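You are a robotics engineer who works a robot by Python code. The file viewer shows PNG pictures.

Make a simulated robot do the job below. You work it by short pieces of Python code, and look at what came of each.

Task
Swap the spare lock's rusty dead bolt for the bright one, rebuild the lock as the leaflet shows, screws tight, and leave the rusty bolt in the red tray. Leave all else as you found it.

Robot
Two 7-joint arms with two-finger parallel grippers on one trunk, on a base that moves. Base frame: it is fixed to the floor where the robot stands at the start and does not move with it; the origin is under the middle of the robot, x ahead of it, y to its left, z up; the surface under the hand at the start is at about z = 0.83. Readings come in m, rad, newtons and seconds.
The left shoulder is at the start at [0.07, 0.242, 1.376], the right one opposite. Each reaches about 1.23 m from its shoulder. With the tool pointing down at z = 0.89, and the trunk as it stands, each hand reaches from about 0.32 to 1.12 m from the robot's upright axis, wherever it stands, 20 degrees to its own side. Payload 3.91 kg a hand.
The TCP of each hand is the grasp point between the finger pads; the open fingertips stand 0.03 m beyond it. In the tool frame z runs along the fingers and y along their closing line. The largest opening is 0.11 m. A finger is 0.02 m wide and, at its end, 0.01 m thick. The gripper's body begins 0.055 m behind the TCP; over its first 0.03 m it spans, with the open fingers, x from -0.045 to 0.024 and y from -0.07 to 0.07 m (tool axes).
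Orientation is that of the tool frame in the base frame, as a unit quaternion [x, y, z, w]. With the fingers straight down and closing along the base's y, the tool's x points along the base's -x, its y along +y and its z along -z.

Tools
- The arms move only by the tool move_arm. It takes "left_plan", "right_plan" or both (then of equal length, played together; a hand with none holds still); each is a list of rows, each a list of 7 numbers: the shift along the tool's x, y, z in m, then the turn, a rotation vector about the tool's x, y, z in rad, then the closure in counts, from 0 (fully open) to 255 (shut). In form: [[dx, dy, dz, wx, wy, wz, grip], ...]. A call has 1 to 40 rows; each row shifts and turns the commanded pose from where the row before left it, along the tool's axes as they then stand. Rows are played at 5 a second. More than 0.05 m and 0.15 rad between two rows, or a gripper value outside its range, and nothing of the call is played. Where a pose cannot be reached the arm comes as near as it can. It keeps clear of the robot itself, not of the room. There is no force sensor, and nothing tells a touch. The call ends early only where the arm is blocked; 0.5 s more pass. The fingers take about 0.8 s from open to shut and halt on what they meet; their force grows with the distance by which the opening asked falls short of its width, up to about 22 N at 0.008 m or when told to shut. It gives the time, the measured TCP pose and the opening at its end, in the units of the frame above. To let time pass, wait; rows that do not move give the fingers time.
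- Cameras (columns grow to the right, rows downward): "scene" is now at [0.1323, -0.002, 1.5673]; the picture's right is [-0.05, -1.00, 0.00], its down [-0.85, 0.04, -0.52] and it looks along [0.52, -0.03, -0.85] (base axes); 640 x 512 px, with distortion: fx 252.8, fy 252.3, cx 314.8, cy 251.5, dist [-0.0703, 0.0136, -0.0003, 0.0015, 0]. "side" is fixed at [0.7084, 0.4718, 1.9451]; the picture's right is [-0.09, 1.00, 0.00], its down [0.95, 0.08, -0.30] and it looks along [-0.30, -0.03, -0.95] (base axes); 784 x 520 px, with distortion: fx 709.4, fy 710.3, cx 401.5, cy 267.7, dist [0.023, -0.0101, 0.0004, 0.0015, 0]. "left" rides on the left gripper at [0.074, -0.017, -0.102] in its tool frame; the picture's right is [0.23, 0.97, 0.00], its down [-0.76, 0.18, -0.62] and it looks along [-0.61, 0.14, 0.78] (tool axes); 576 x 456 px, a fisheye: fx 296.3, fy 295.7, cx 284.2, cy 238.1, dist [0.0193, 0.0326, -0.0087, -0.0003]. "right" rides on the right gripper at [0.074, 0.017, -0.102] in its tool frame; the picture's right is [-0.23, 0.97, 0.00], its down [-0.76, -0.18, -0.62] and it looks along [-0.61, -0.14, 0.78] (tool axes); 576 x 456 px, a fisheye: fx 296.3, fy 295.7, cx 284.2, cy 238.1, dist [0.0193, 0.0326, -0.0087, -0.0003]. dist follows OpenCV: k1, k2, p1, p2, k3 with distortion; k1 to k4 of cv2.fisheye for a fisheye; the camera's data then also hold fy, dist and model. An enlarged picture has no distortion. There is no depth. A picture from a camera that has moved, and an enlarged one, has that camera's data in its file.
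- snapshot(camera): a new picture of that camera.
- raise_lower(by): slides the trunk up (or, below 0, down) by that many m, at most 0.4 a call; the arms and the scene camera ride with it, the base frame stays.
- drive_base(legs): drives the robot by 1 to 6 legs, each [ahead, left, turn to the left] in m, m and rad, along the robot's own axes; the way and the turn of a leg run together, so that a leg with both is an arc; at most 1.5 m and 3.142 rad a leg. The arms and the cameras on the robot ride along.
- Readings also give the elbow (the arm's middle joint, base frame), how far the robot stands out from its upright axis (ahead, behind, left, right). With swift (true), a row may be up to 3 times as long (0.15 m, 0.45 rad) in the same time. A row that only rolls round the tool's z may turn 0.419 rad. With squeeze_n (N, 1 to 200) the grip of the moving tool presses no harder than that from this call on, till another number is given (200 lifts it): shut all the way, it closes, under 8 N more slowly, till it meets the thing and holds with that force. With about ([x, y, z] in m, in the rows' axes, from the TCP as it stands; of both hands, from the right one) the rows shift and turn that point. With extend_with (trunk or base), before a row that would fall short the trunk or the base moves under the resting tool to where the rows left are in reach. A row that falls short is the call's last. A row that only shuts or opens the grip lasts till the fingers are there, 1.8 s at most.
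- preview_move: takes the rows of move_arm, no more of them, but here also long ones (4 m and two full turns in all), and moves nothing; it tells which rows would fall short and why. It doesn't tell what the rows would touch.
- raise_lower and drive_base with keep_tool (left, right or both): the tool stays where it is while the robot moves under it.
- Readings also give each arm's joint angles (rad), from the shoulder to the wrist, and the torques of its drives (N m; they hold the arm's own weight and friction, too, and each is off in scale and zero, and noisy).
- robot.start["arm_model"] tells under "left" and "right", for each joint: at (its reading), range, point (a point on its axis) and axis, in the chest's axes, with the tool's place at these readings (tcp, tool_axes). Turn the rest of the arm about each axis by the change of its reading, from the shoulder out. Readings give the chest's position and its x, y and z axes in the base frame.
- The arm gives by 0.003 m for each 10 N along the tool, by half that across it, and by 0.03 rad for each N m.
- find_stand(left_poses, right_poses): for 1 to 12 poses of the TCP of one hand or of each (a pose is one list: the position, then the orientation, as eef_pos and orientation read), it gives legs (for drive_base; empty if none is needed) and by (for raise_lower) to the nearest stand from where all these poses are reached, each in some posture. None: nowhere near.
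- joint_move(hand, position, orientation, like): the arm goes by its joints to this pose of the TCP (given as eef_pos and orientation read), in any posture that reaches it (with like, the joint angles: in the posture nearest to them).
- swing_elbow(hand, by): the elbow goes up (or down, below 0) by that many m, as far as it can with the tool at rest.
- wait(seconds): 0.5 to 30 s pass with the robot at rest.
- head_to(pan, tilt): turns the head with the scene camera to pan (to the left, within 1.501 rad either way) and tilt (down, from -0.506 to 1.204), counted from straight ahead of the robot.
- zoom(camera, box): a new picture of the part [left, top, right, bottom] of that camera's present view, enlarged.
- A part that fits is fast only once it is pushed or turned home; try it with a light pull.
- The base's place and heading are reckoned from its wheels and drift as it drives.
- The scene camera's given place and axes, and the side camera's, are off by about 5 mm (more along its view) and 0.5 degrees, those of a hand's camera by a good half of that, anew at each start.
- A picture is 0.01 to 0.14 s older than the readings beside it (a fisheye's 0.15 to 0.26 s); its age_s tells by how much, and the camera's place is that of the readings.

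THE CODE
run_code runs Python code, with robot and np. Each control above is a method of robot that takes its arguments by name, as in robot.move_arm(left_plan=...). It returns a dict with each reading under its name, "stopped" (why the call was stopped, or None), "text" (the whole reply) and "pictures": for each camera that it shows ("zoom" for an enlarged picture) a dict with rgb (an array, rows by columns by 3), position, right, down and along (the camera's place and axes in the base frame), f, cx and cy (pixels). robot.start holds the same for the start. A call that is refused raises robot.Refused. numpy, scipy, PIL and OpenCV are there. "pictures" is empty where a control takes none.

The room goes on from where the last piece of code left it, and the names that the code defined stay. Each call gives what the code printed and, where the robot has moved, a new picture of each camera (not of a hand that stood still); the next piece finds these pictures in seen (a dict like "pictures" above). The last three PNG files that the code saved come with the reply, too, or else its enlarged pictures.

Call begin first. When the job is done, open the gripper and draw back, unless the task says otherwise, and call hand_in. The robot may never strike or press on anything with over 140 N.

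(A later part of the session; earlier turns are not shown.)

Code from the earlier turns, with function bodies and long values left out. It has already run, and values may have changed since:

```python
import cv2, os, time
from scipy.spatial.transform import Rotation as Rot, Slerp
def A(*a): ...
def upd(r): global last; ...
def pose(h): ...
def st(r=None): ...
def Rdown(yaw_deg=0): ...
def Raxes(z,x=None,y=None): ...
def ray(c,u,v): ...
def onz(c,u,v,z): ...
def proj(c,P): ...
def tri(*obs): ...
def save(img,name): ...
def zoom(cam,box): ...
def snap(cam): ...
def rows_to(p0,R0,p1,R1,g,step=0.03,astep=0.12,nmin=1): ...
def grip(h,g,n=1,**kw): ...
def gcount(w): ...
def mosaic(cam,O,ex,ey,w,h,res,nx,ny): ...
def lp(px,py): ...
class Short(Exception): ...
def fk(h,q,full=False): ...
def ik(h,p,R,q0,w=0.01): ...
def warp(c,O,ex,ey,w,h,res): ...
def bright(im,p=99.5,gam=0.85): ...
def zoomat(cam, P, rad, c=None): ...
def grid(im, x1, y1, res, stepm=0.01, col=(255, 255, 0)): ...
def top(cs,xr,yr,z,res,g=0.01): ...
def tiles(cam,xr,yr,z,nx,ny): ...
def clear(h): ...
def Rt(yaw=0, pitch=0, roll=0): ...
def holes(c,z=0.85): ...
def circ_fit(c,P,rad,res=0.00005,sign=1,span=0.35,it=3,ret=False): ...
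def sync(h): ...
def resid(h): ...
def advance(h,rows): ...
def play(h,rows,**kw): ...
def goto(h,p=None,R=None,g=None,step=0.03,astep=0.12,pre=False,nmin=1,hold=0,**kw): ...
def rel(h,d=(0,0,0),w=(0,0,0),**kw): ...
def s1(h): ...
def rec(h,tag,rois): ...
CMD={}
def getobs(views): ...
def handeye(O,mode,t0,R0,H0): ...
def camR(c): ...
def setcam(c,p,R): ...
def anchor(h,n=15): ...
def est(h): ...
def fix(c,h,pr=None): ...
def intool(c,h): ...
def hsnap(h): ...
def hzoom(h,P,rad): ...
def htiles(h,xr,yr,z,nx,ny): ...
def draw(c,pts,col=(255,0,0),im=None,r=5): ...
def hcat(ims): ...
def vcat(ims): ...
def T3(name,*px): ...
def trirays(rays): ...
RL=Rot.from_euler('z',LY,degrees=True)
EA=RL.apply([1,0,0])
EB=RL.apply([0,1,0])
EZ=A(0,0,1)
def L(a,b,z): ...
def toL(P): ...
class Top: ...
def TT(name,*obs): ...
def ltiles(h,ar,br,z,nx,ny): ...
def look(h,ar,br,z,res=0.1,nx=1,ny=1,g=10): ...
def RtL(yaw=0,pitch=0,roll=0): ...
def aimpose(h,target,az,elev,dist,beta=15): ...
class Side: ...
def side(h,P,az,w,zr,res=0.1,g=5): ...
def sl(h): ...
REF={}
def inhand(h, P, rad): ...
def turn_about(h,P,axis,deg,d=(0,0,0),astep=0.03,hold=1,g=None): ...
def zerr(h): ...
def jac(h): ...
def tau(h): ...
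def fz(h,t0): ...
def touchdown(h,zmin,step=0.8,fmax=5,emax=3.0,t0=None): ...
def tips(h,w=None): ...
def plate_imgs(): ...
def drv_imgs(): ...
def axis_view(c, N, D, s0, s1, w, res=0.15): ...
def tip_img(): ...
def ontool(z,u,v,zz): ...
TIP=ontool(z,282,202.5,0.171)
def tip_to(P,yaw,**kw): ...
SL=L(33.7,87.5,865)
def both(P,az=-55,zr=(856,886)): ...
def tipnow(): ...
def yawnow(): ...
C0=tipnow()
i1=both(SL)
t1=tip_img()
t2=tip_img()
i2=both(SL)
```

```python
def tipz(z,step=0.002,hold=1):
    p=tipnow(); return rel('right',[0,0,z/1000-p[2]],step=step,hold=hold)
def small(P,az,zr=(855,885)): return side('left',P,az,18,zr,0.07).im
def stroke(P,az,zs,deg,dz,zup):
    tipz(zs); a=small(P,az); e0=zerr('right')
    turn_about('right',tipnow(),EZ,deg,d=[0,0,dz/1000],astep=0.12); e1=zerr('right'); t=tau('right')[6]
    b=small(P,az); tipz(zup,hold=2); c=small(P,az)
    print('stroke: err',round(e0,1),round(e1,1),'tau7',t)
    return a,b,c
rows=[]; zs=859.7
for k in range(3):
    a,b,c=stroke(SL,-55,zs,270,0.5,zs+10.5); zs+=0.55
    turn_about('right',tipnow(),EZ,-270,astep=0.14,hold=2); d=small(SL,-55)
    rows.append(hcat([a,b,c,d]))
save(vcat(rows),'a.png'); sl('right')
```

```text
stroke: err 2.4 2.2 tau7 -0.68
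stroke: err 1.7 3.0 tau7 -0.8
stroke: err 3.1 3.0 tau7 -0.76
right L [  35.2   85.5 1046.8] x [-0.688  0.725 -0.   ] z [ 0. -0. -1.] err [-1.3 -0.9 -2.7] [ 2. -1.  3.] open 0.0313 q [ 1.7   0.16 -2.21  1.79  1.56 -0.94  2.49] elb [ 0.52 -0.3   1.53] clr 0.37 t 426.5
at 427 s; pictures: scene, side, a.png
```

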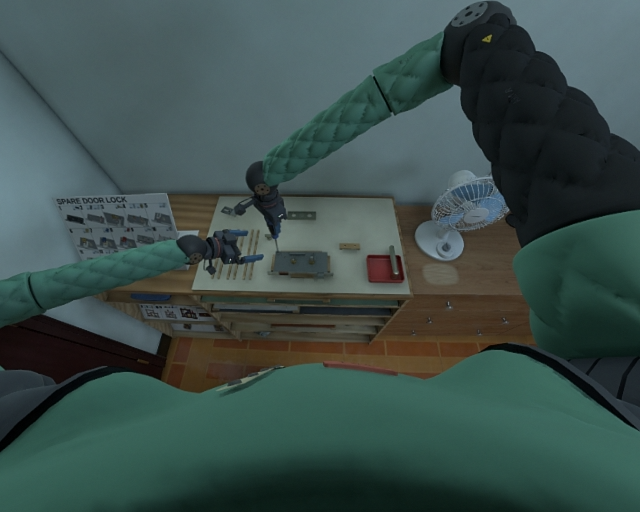

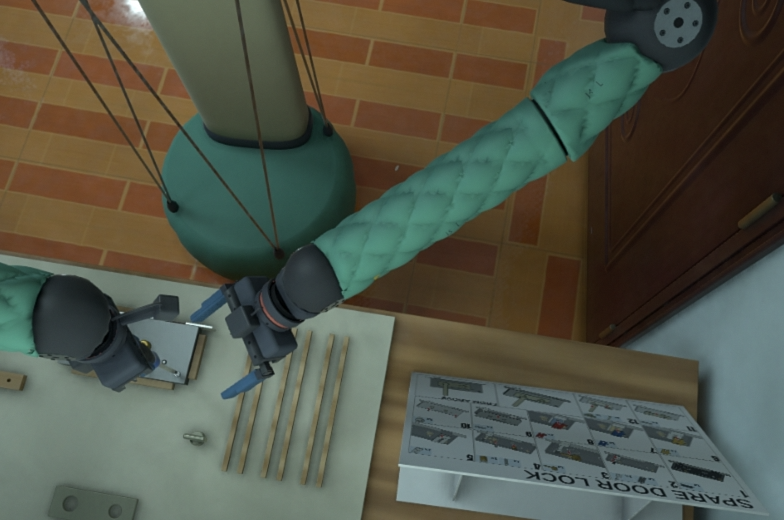

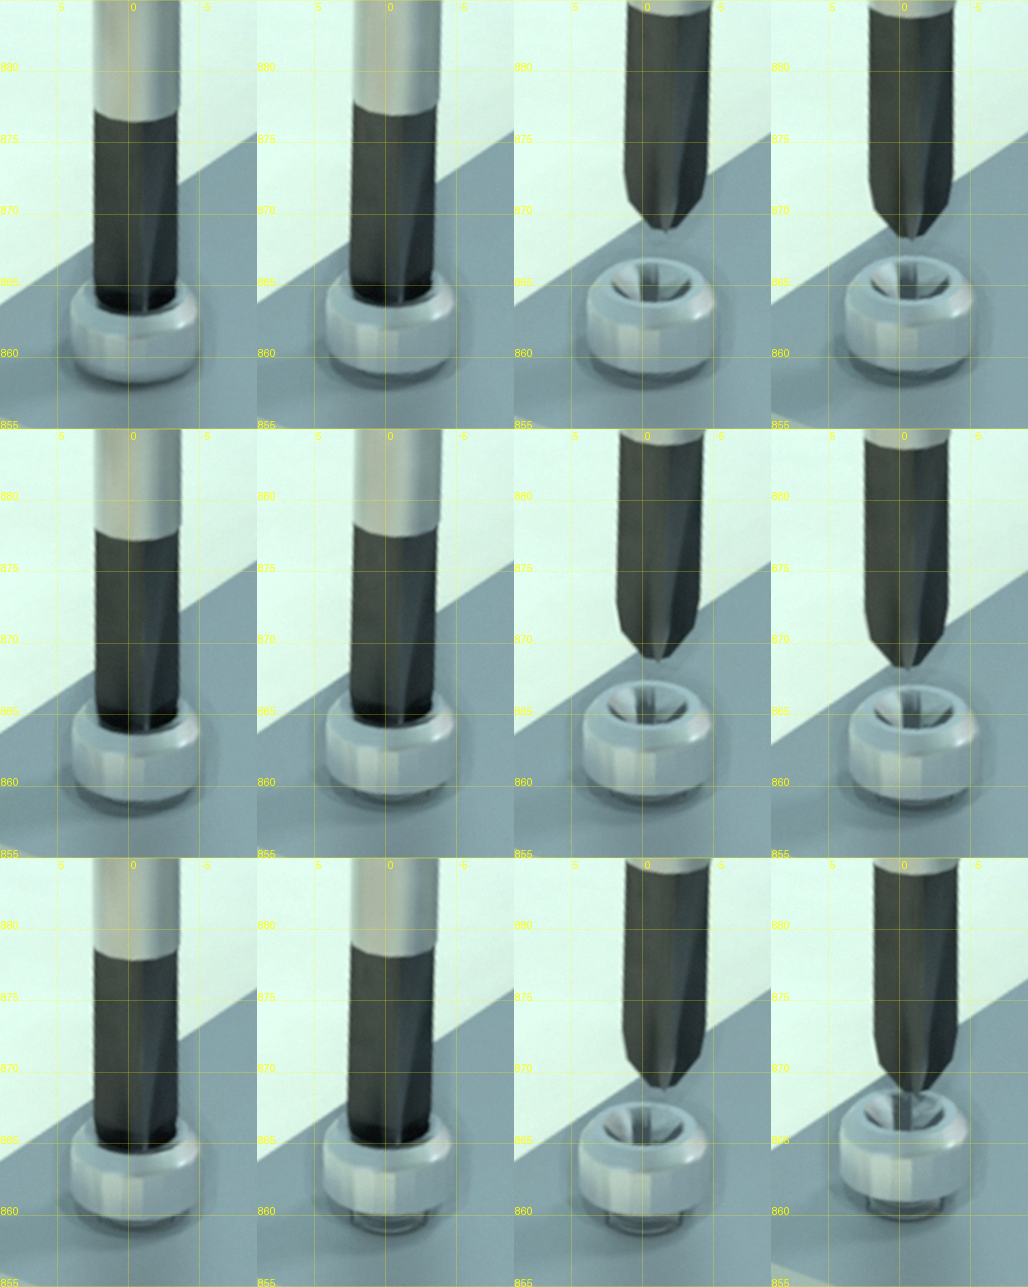

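```python
rows=[]; print(zs)
for k in range(3):
    a,b,c=stroke(SL,-55,zs+0.3,270,0.5,zs+13); zs+=0.55
    turn_about('right',tipnow(),EZ,-270,astep=0.14,hold=2); d=small(SL,-55); sl('right')
    rows.append(hcat([a,b,c,d]))
save(vcat(rows),'a.png')
```

```text
861.3499999999999
stroke: err 2.2 1.6 tau7 -0.75
right L [  35.2   85.5 1049.8] x [-0.688  0.725 -0.   ] z [ 0. -0. -1.] err [-1.2 -3.  -2.4] [ 2. -1.  0.] open 0.0315 q [ 1.69  0.18 -2.19  1.79  1.54 -0.96  2.49] elb [ 0.53 -0.31  1.53] clr 0.36 t 446.0
stroke: err 3.8 2.8 tau7 -0.67
right L [  35.2   85.5 1050.4] x [-0.688  0.725 -0.   ] z [ 0. -0. -1.] err [ 0.2 -1.6 -2.6] [ 1. -3.  0.] open 0.0315 q [ 1.72  0.15 -2.23  1.8   1.58 -0.92  2.49] elb [ 0.52 -0.3   1.55] clr 0.38 t 465.6
stroke: err -1.3 -2.5 tau7 -0.68
right L [  35.2   85.5 1050.9] x [-0.688  0.725 -0.   ] z [ 0. -0. -1.] err [ 0.9 -2.4 -3.4] [5. 2. 0.] open 0.0315 q [ 1.7   0.17 -2.19  1.8   1.56 -0.95  2.48] elb [ 0.52 -0.31  1.53] clr 0.36 t 485.5
at 485 s; pictures: scene, side, a.png
```

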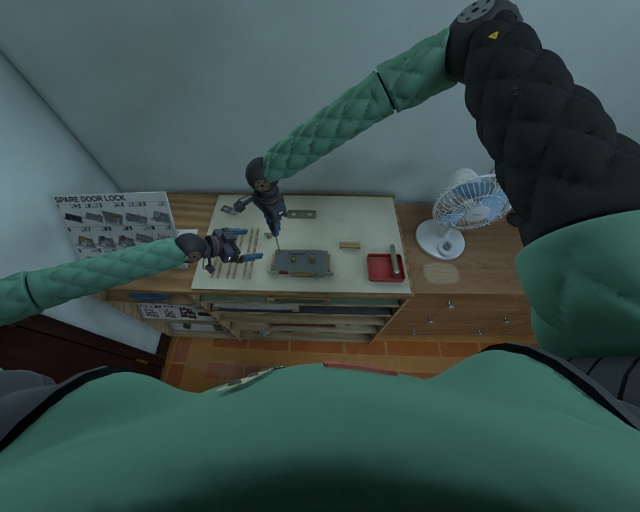

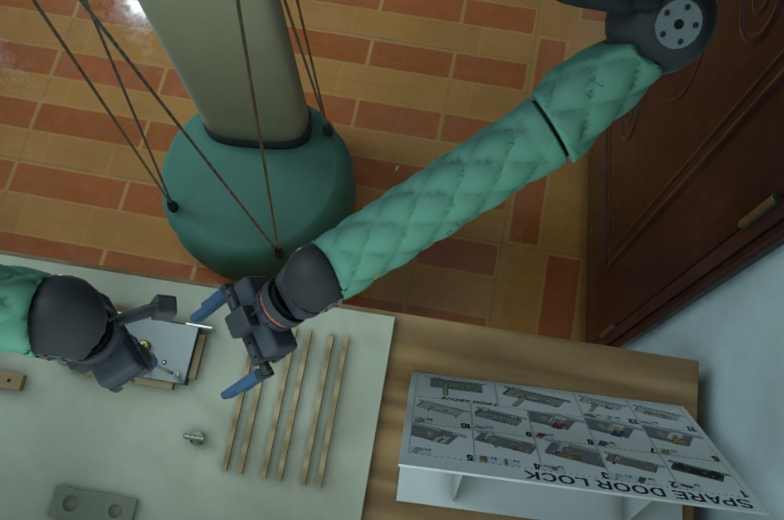

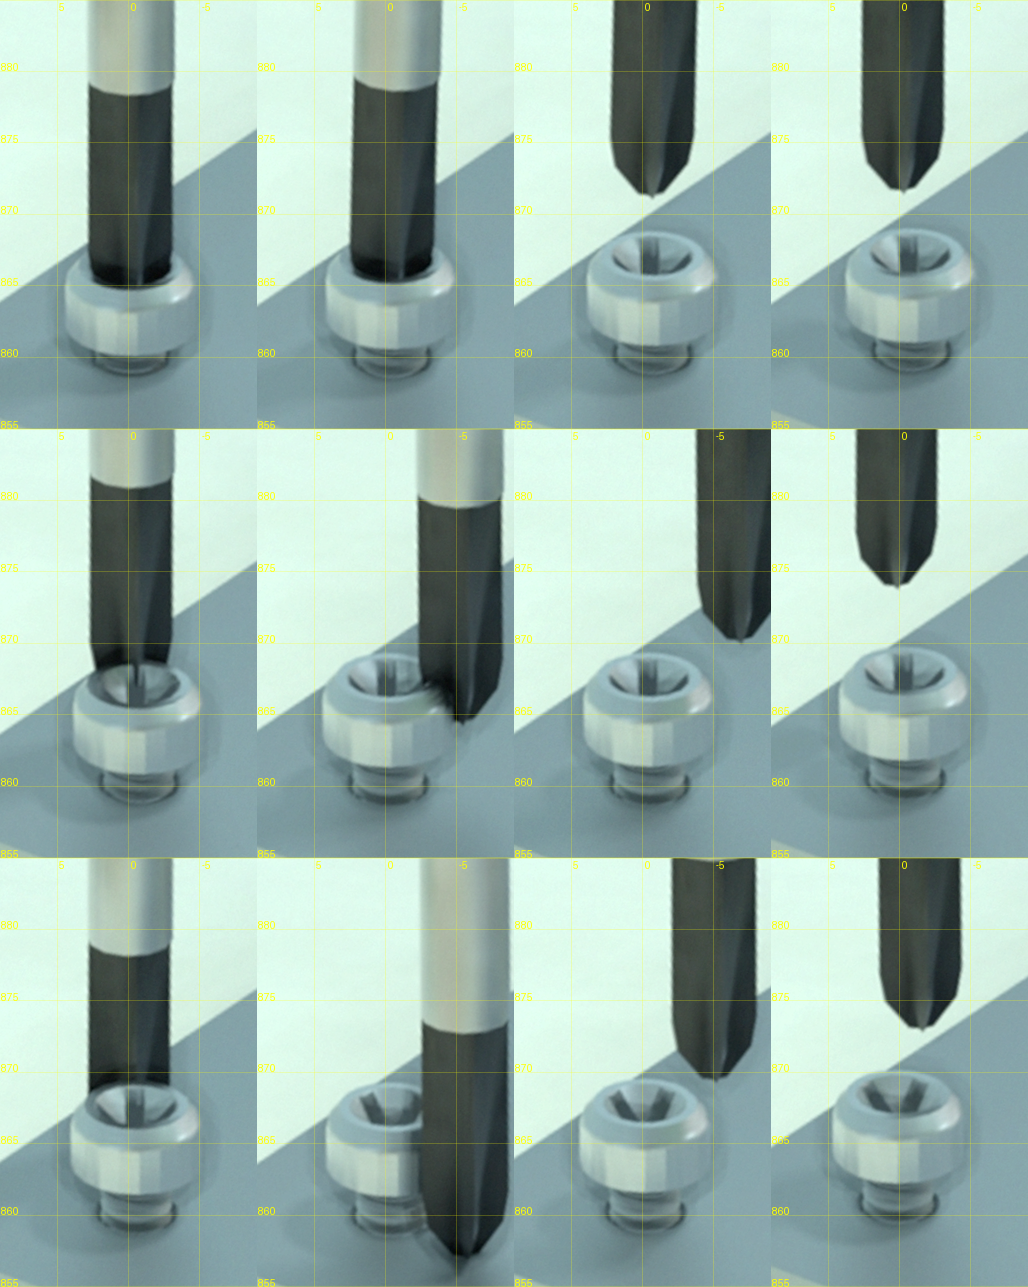

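```python
LIB13=r'''
def quant(h,rows):
    p,R=CMD[h]; pq,Rq=p,R; out=[]
    for r in rows:
        p=p+R.apply(r[:3]); R=R*Rot.from_rotvec(r[3:6])
        d=np.round(Rq.inv().apply(p-pq),4); w=np.round((Rq.inv()*R).as_rotvec(),4)
        pq=pq+Rq.apply(d); Rq=Rq*Rot.from_rotvec(w); out.append([*map(float,d),*map(float,w),float(r[6])])
    return out
_play0=play
def play(h,rows,**kw): return _play0(h,quant(h,rows),**kw)
'''
open('lib13.py','w').write(LIB13); exec(LIB13)
for i in range(5):
    rel('right',[0,0,0.004 if i%2==0 else -0.004],hold=1)
rel('right',[0,0,-0.004],hold=2)
anchor('right',6); sl('right')
def azof(c,P):
    v=RL.inv().apply(np.array(P)-c['position']); return float(np.degrees(np.arctan2(v[1],v[0])))
c=zoomat('scene',SL+A(0,0,0.01),0.03); az=azof(c,SL); print(az)
S1=Side(c,SL,az,40,(840,900),0.1)
c=zoomat('side',SL+A(0,0,0.01),0.03); az=azof(c,SL); print(az)
S2=Side(c,SL,az,40,(840,900),0.1)
save(hcat([S1.im,S2.im,both(SL)]),'a.png'); save(hcat([bright(REF['tip']['rgb']),bright(tip_img()['rgb'])]),'b.png')
```

```text
anchor right [ 0.2 -1.8 -4.1  5.3  1.9  4.8]
right L [  35.5   83.7 1046.8] x [-0.692  0.722  0.005] z [-0.002  0.005 -1.   ] err [-1.  -0.2  0.5] [-0. -0. -0.] open 0.0315 q [ 1.7   0.18 -2.19  1.8   1.56 -0.96  2.48] elb [ 0.53 -0.31  1.53] clr 0.36 t 488.9
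16.752105985268194
-107.00010142311392
at 489 s; pictures: scene, side, a.png, b.png
```

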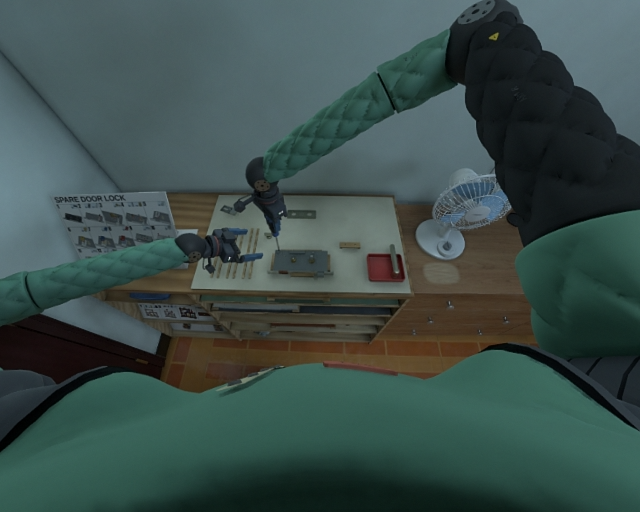

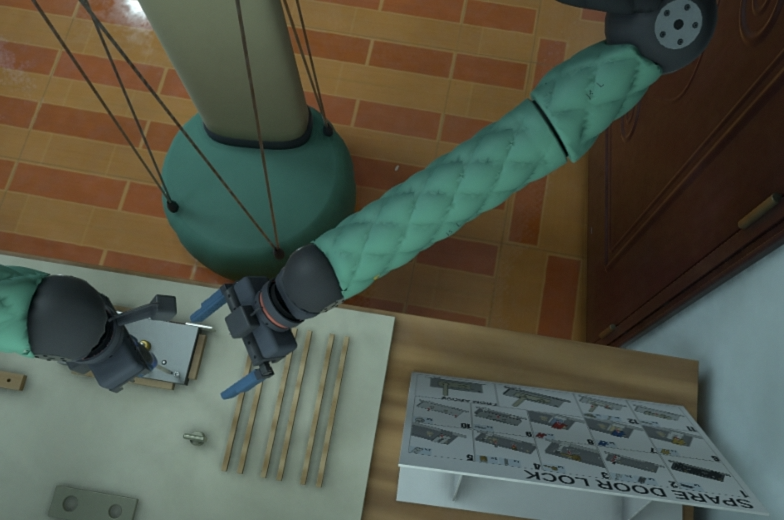

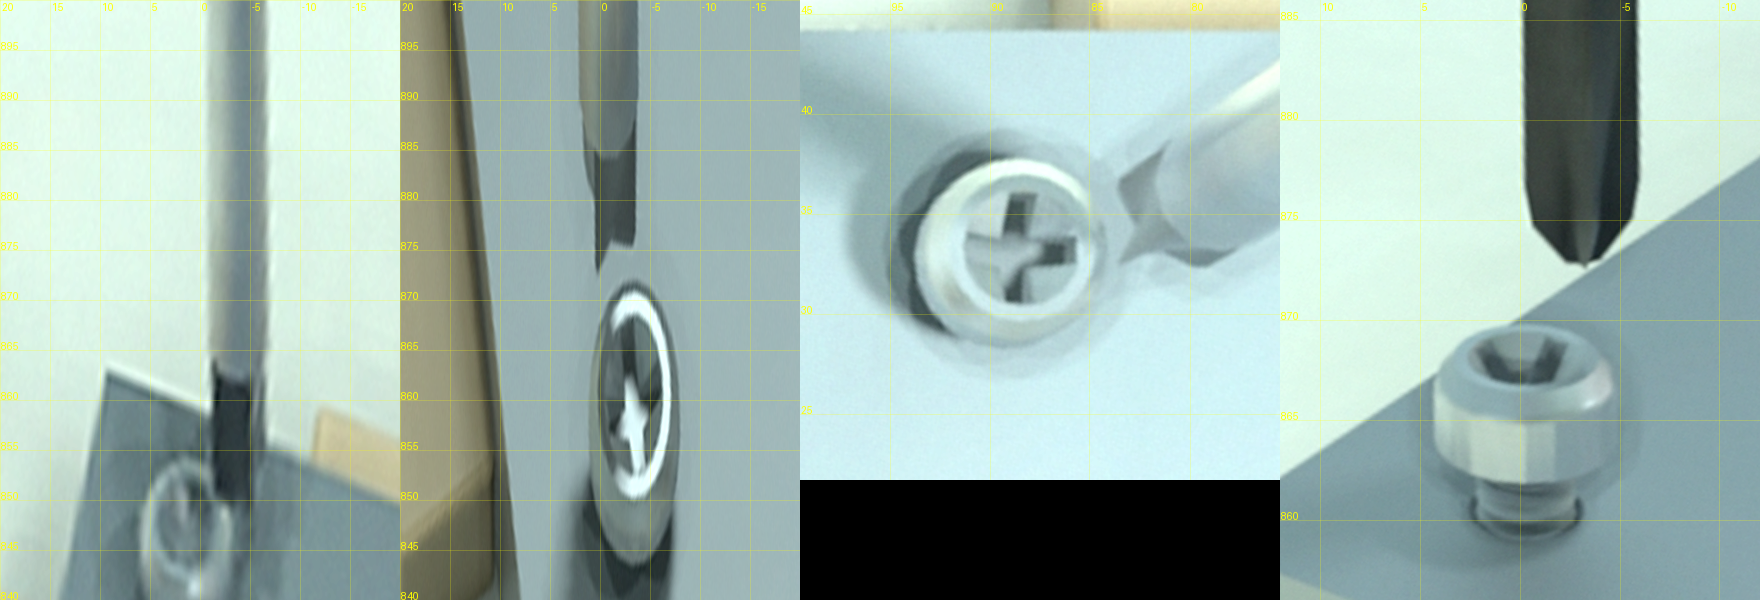

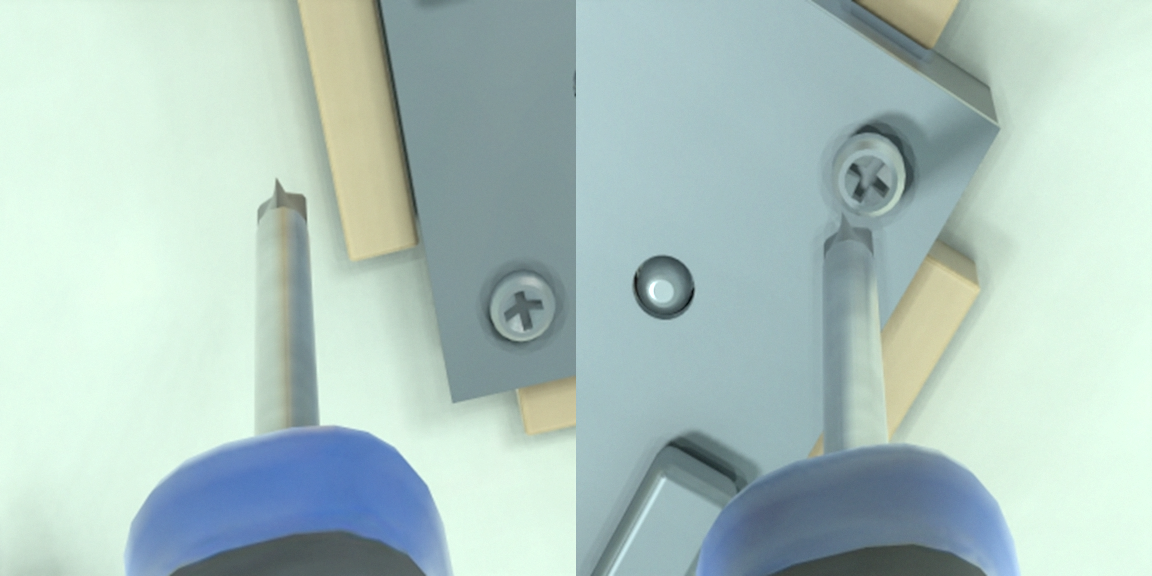

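```python
z=tip_img(); TIP=ontool(z,272,236.5,0.171); TIP[2]=0.1755; print(TIP*1000, toL(tipnow()))
SL=L(32.6,88.3,868)
tip_to(SL+A(0,0,0.005),-10,hold=2,step=0.005); sl('right')
def check(P,az=-55):
    a=toL(P); c=zoomat('scene',P+A(0,0,0.005),0.03)
    S1=Side(c,P,azof(c,P),24,(a[2]-30,a[2]+15),0.08)
    return hcat([S1.im,both(P,az,(858,888))])
save(check(SL),'a.png')
```

```text
[  0.821   -1.6364 175.5   ] [ 33.3452  84.0667 871.3207]
right L [  33.7   89.8 1048.5] x [-0.985  0.174 -0.   ] z [ 0.  0. -1.] err [ 0.6  0.2 -0.7] [-4. -2. -4.] open 0.0315 q [ 1.71  0.16 -2.19  1.8   1.57 -0.96  1.86] elb [ 0.52 -0.3   1.53] clr 0.37 t 490.6
at 491 s; pictures: scene, right, side, a.png
```

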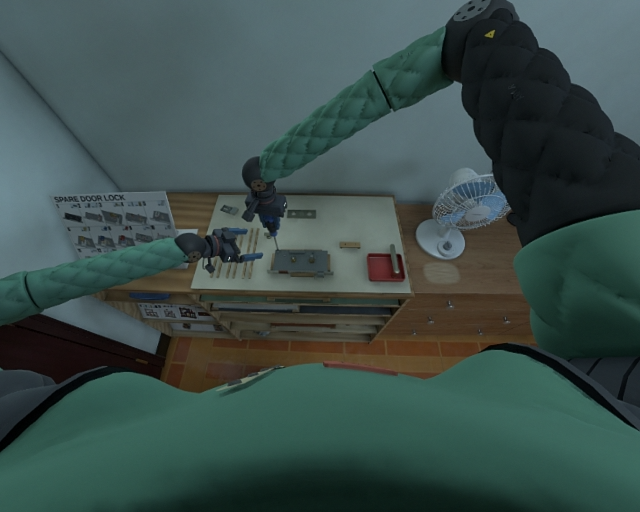

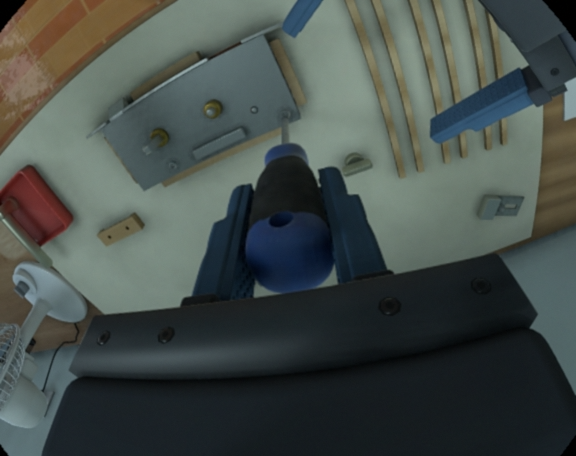

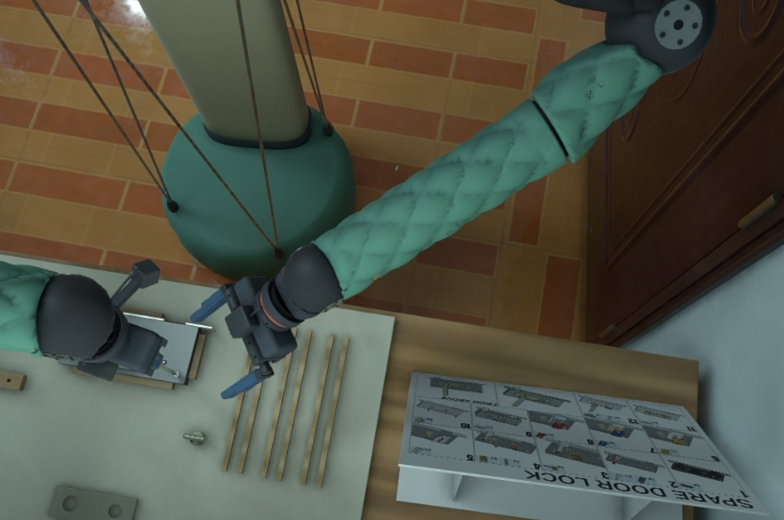

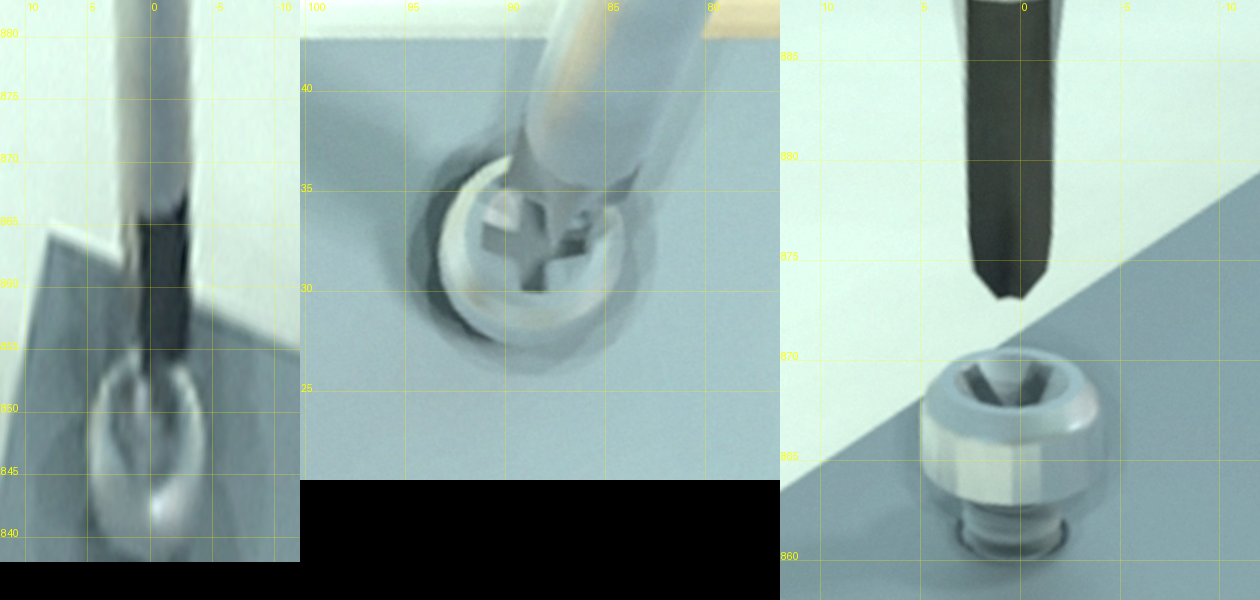

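```python
def bitpos(P,az,zr):
    # lateral place and height of the black tip's upper end in the left camera
    S=side('left',P,az,18,zr,0.07); g=S.raw.astype(float).mean(2); thr=np.percentile(g,90)*0.33
    m=cv2.morphologyEx((g<thr).astype(np.uint8),cv2.MORPH_OPEN,np.ones((15,15),np.uint8))
    n,lab,stt,cen=cv2.connectedComponentsWithStats(m)
    if n<2: return None,None,S.im
    k=1+stt[1:,4].argmax(); x,y,w,h,_=stt[k]
    return 9-(x+w/2)*0.07, zr[1]-y*0.07, S.im
rel('right',(EA*-0.574+EB*0.819)*0.0007,hold=1)
tipz(863.0); print(bitpos(SL,-55,(855,890))[:2],zerr('right')); a=small(SL,-55)
if zerr('right')>0.8:
    a,b,c=stroke(SL,-55,863.0,230,0.5,875)
    turn_about('right',tipnow(),EZ,-270,astep=0.14,hold=2); sl('right')
    save(hcat([a,b,c,check(SL)]),'a.png')
else: save(a,'a.png')
```

```text
(np.float64(0.4949999999999992), np.float64(880.06)) 3.5630006540023906
stroke: err 3.6 3.7 tau7 -0.74
right L [  34.    89.3 1050.5] x [-0.643  0.766  0.   ] z [ 0.  0. -1.] err [ 0.5  1.3 -0.5] [-3. -3.  3.] open 0.0315 q [ 1.7   0.15 -2.2   1.79  1.56 -0.95  2.55] elb [ 0.53 -0.29  1.54] clr 0.38 t 509.8
at 510 s; pictures: scene, right, side
```

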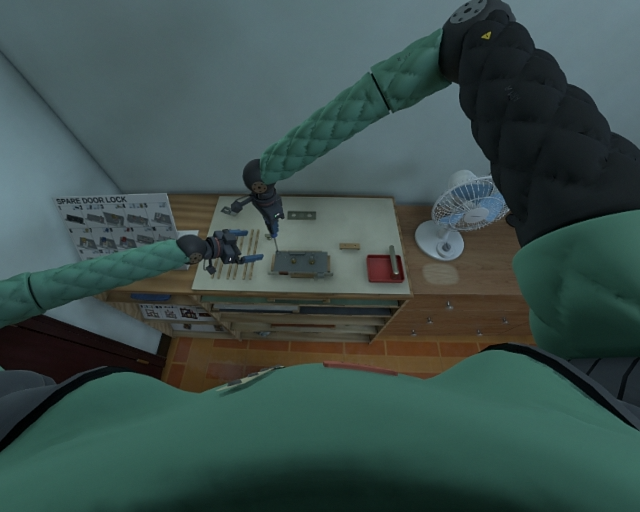

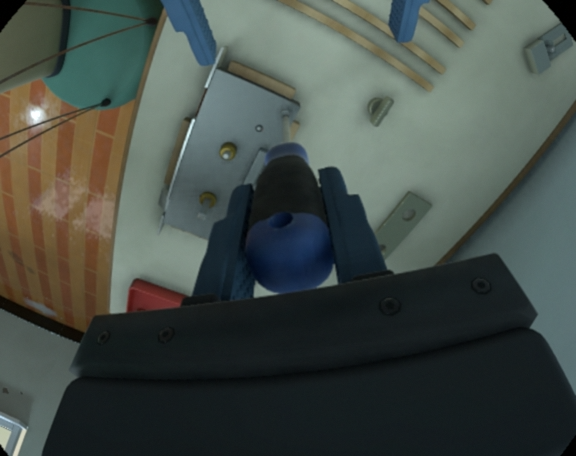

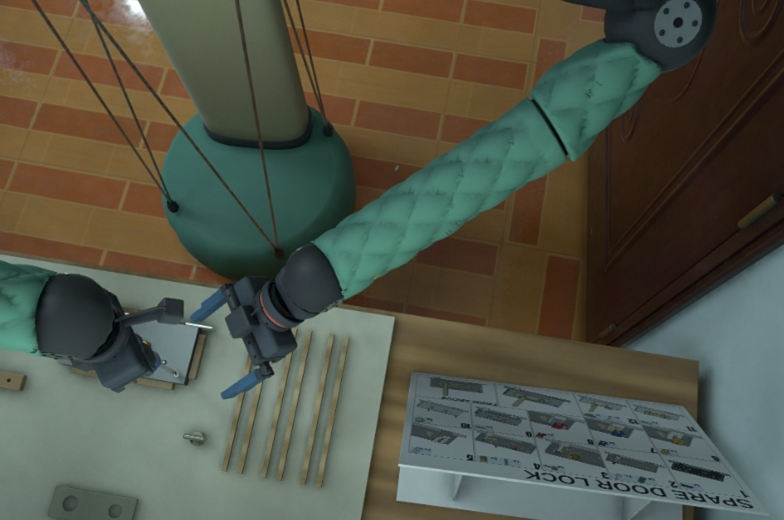

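View /workdir/runs/start0/a.png

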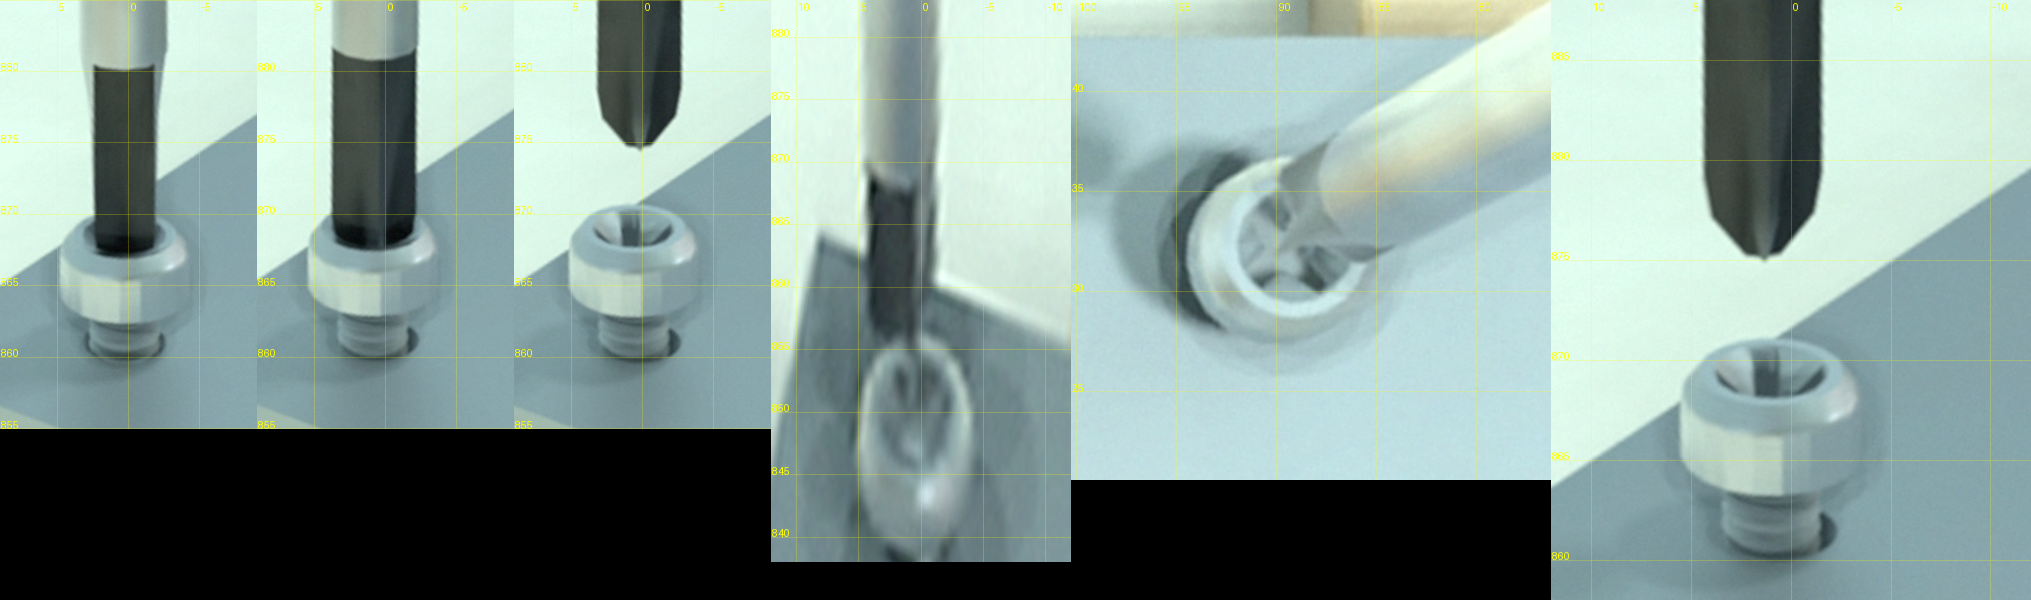

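```python
rel('right',(EA*0.574-EB*0.819)*0.0008,hold=1)
d0=side('left',SL,-55,18,(855,885),0.05).im
tipz(865.0); print(bitpos(SL,-55,(855,890))[:2],zerr('right'))
a,b,c=stroke(SL,-55,865.0,270,0.3,876)
d1=side('left',SL,-55,18,(855,885),0.05).im
save(hcat([d0,a,b,d1]),'a.png'); sl('right')
```

```text
(np.float64(0.4949999999999992), np.float64(881.04)) 0.9638408265442155
stroke: err 1.0 0.9 tau7 -0.79
right L [  33.1   86.4 1051.5] x [0.766 0.643 0.   ] z [ 0. -0. -1.] err [ 0.7  0.5 -0.6] [-8. -7.  2.] open 0.0315 q [ 1.7   0.16 -2.2   1.8   1.55 -0.96 -2.15] elb [ 0.53 -0.3   1.54] clr 0.37 t 522.6
at 523 s; pictures: scene, right, side, a.png
```

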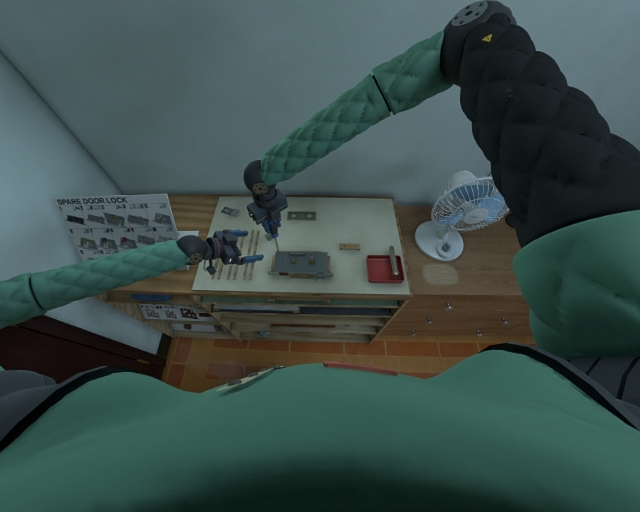

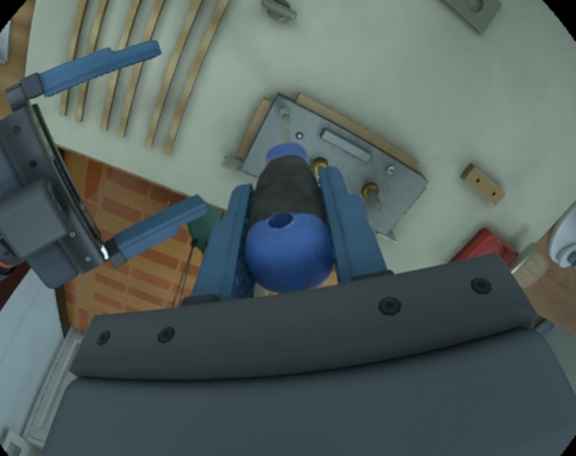

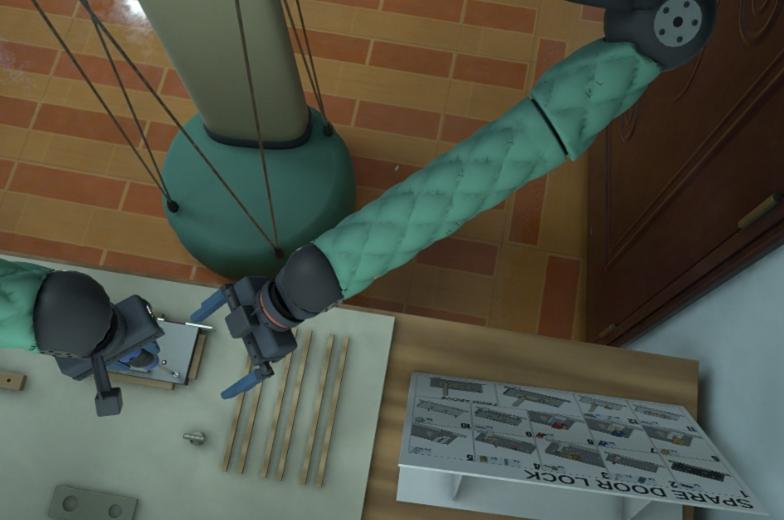

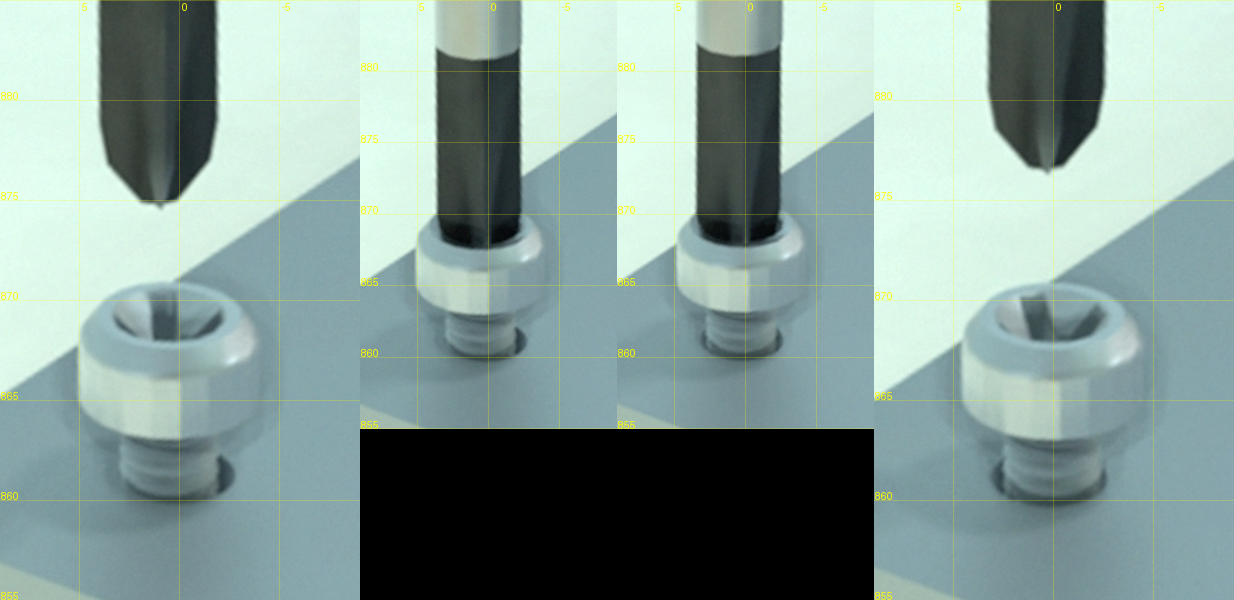

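```python
tipz(910,step=0.01)
turn_about('right',tipnow(),EZ,-130,astep=0.14)
SR=L(32,-45,865)
tip_to(SR+A(0,0,0.045),90); 
p,R=aimpose('left',L(40,-45,890),-55,20,0.235); goto('left',p,R,hold=2); sl('left')
tip_to(SR+A(0,0,0.010)+EB*0.012,90,step=0.008,hold=2); sl('right')
Ta=look('right',(15,50),(-60,-20),865,0.05,g=5)
S=side('left',SR,-55,36,(855,890),0.05)
save(hcat([Ta.im,S.im]),'a.png'); z=tip_img(); save(draw(z,[TIP-A(0,0,0.0045)]),'b.png')
```

```text
left L [ -2.5  45.4 971. ] x [-0.329  0.47  -0.819] z [ 0.47  -0.671 -0.574] err [-0.4 -1.2  0.6] [-3. -2.  1.] open 0.1094 q [ 0.53  0.87 -1.18  2.07  0.7  -0.51  0.13] elb [0.19 0.63 1.16] clr 0.23 t 532.2
right L [  30.4  -32.2 1050.5] x [-0. -1. -0.] z [-0.  0. -1.] err [ 1.2 -0.8  1.3] [-3. -3. -3.] open 0.0315 q [ 1.72  0.38 -2.22  1.96  1.46 -0.97  0.07] elb [ 0.5  -0.41  1.53] clr 0.30 t 534.2
at 534 s; pictures: scene, right, left, side, a.png, b.png
```

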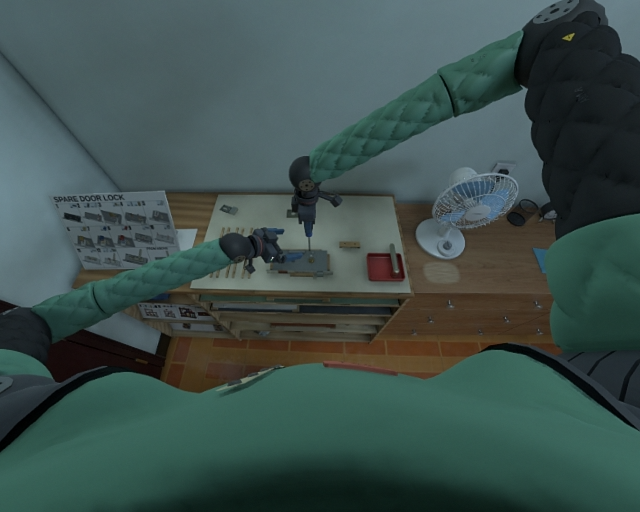

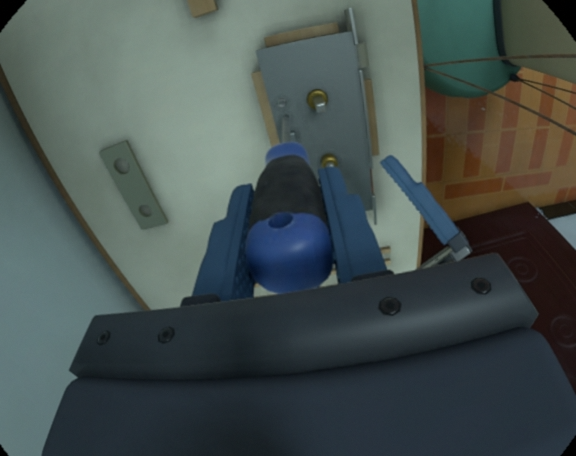

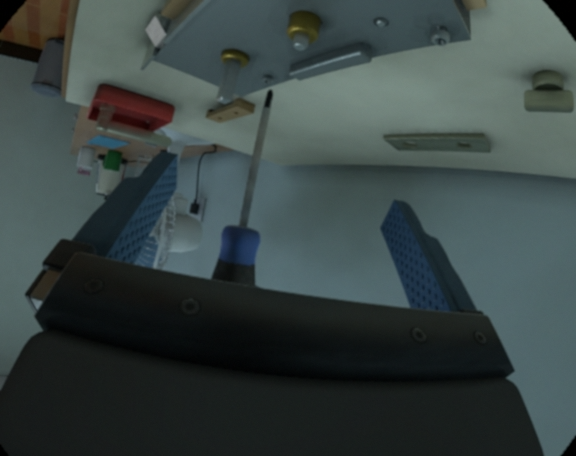

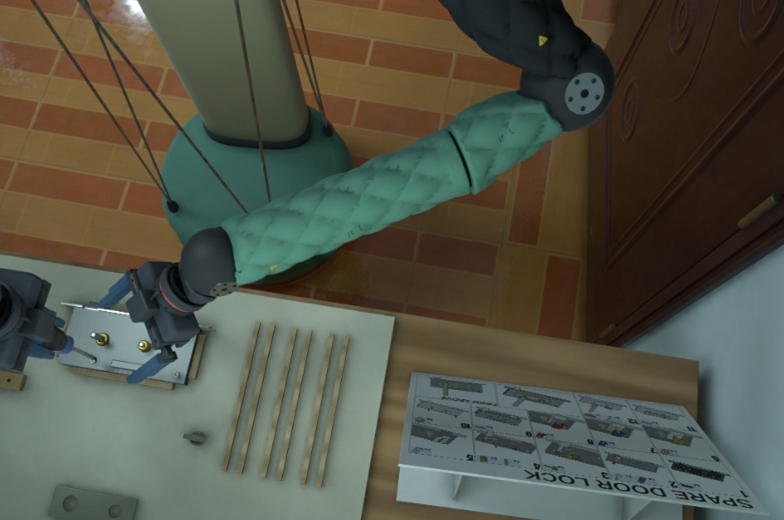

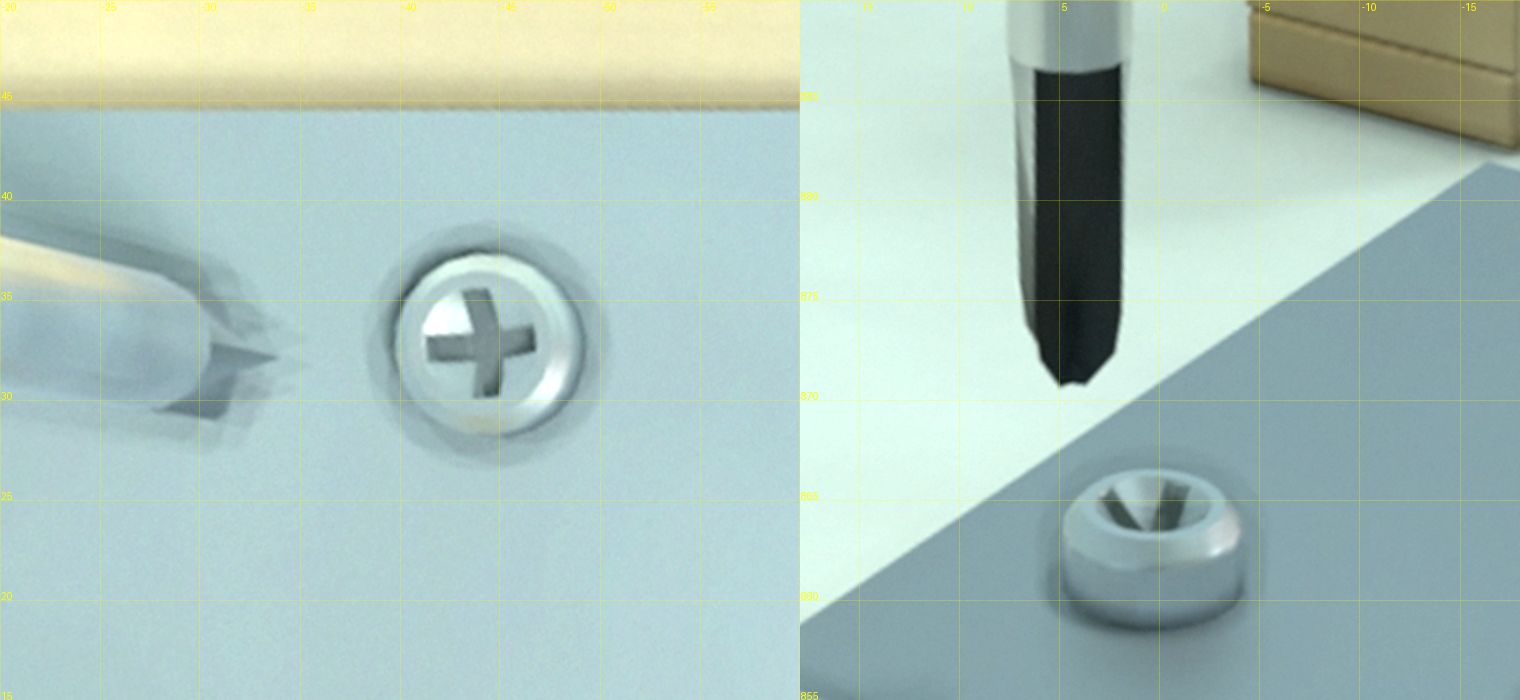

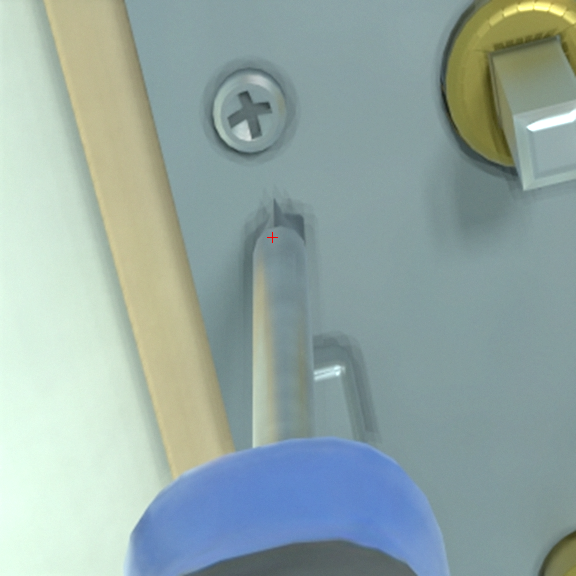

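```python
def settip(z,u,v):
    global TIP
    TIP=ontool(z,u+5,v+24.5,0.171); TIP[2]=0.1755; print('TIP',TIP*1000)
settip(z,274,198)
SR=L(32.5,-44.3,865)
tip_to(SR+A(0,0,0.012),3.5,astep=0.14); tip_to(SR+A(0,0,0.004),3.5,step=0.003,hold=2); sl('right')
def check(P,az=-55):
    a=toL(P); c=zoomat('scene',P+A(0,0,0.005),0.03)
    S1=Side(c,P,azof(c,P),24,(a[2]-30,a[2]+10),0.09)
    T=look('right',(a[0]-10,a[0]+10),(a[1]-10,a[1]+10),a[2],0.05,g=5); S=side('left',P,az,20,(857,887),0.07)
    return hcat([S1.im,T.im,S.im])
save(check(SR),'a.png')
```

```text
TIP [  2.1938  -0.4521 175.5   ]
right L [  34.7  -43.7 1044.5] x [-0.998 -0.061 -0.   ] z [-0.  0. -1.] err [ 0.4 -0.   0.8] [-8. -5. -1.] open 0.0315 q [ 1.67  0.43 -2.17  1.96  1.42 -1.02  1.56] elb [ 0.49 -0.44  1.51] clr 0.28 t 538.0
at 538 s; pictures: scene, right, side, a.png
```

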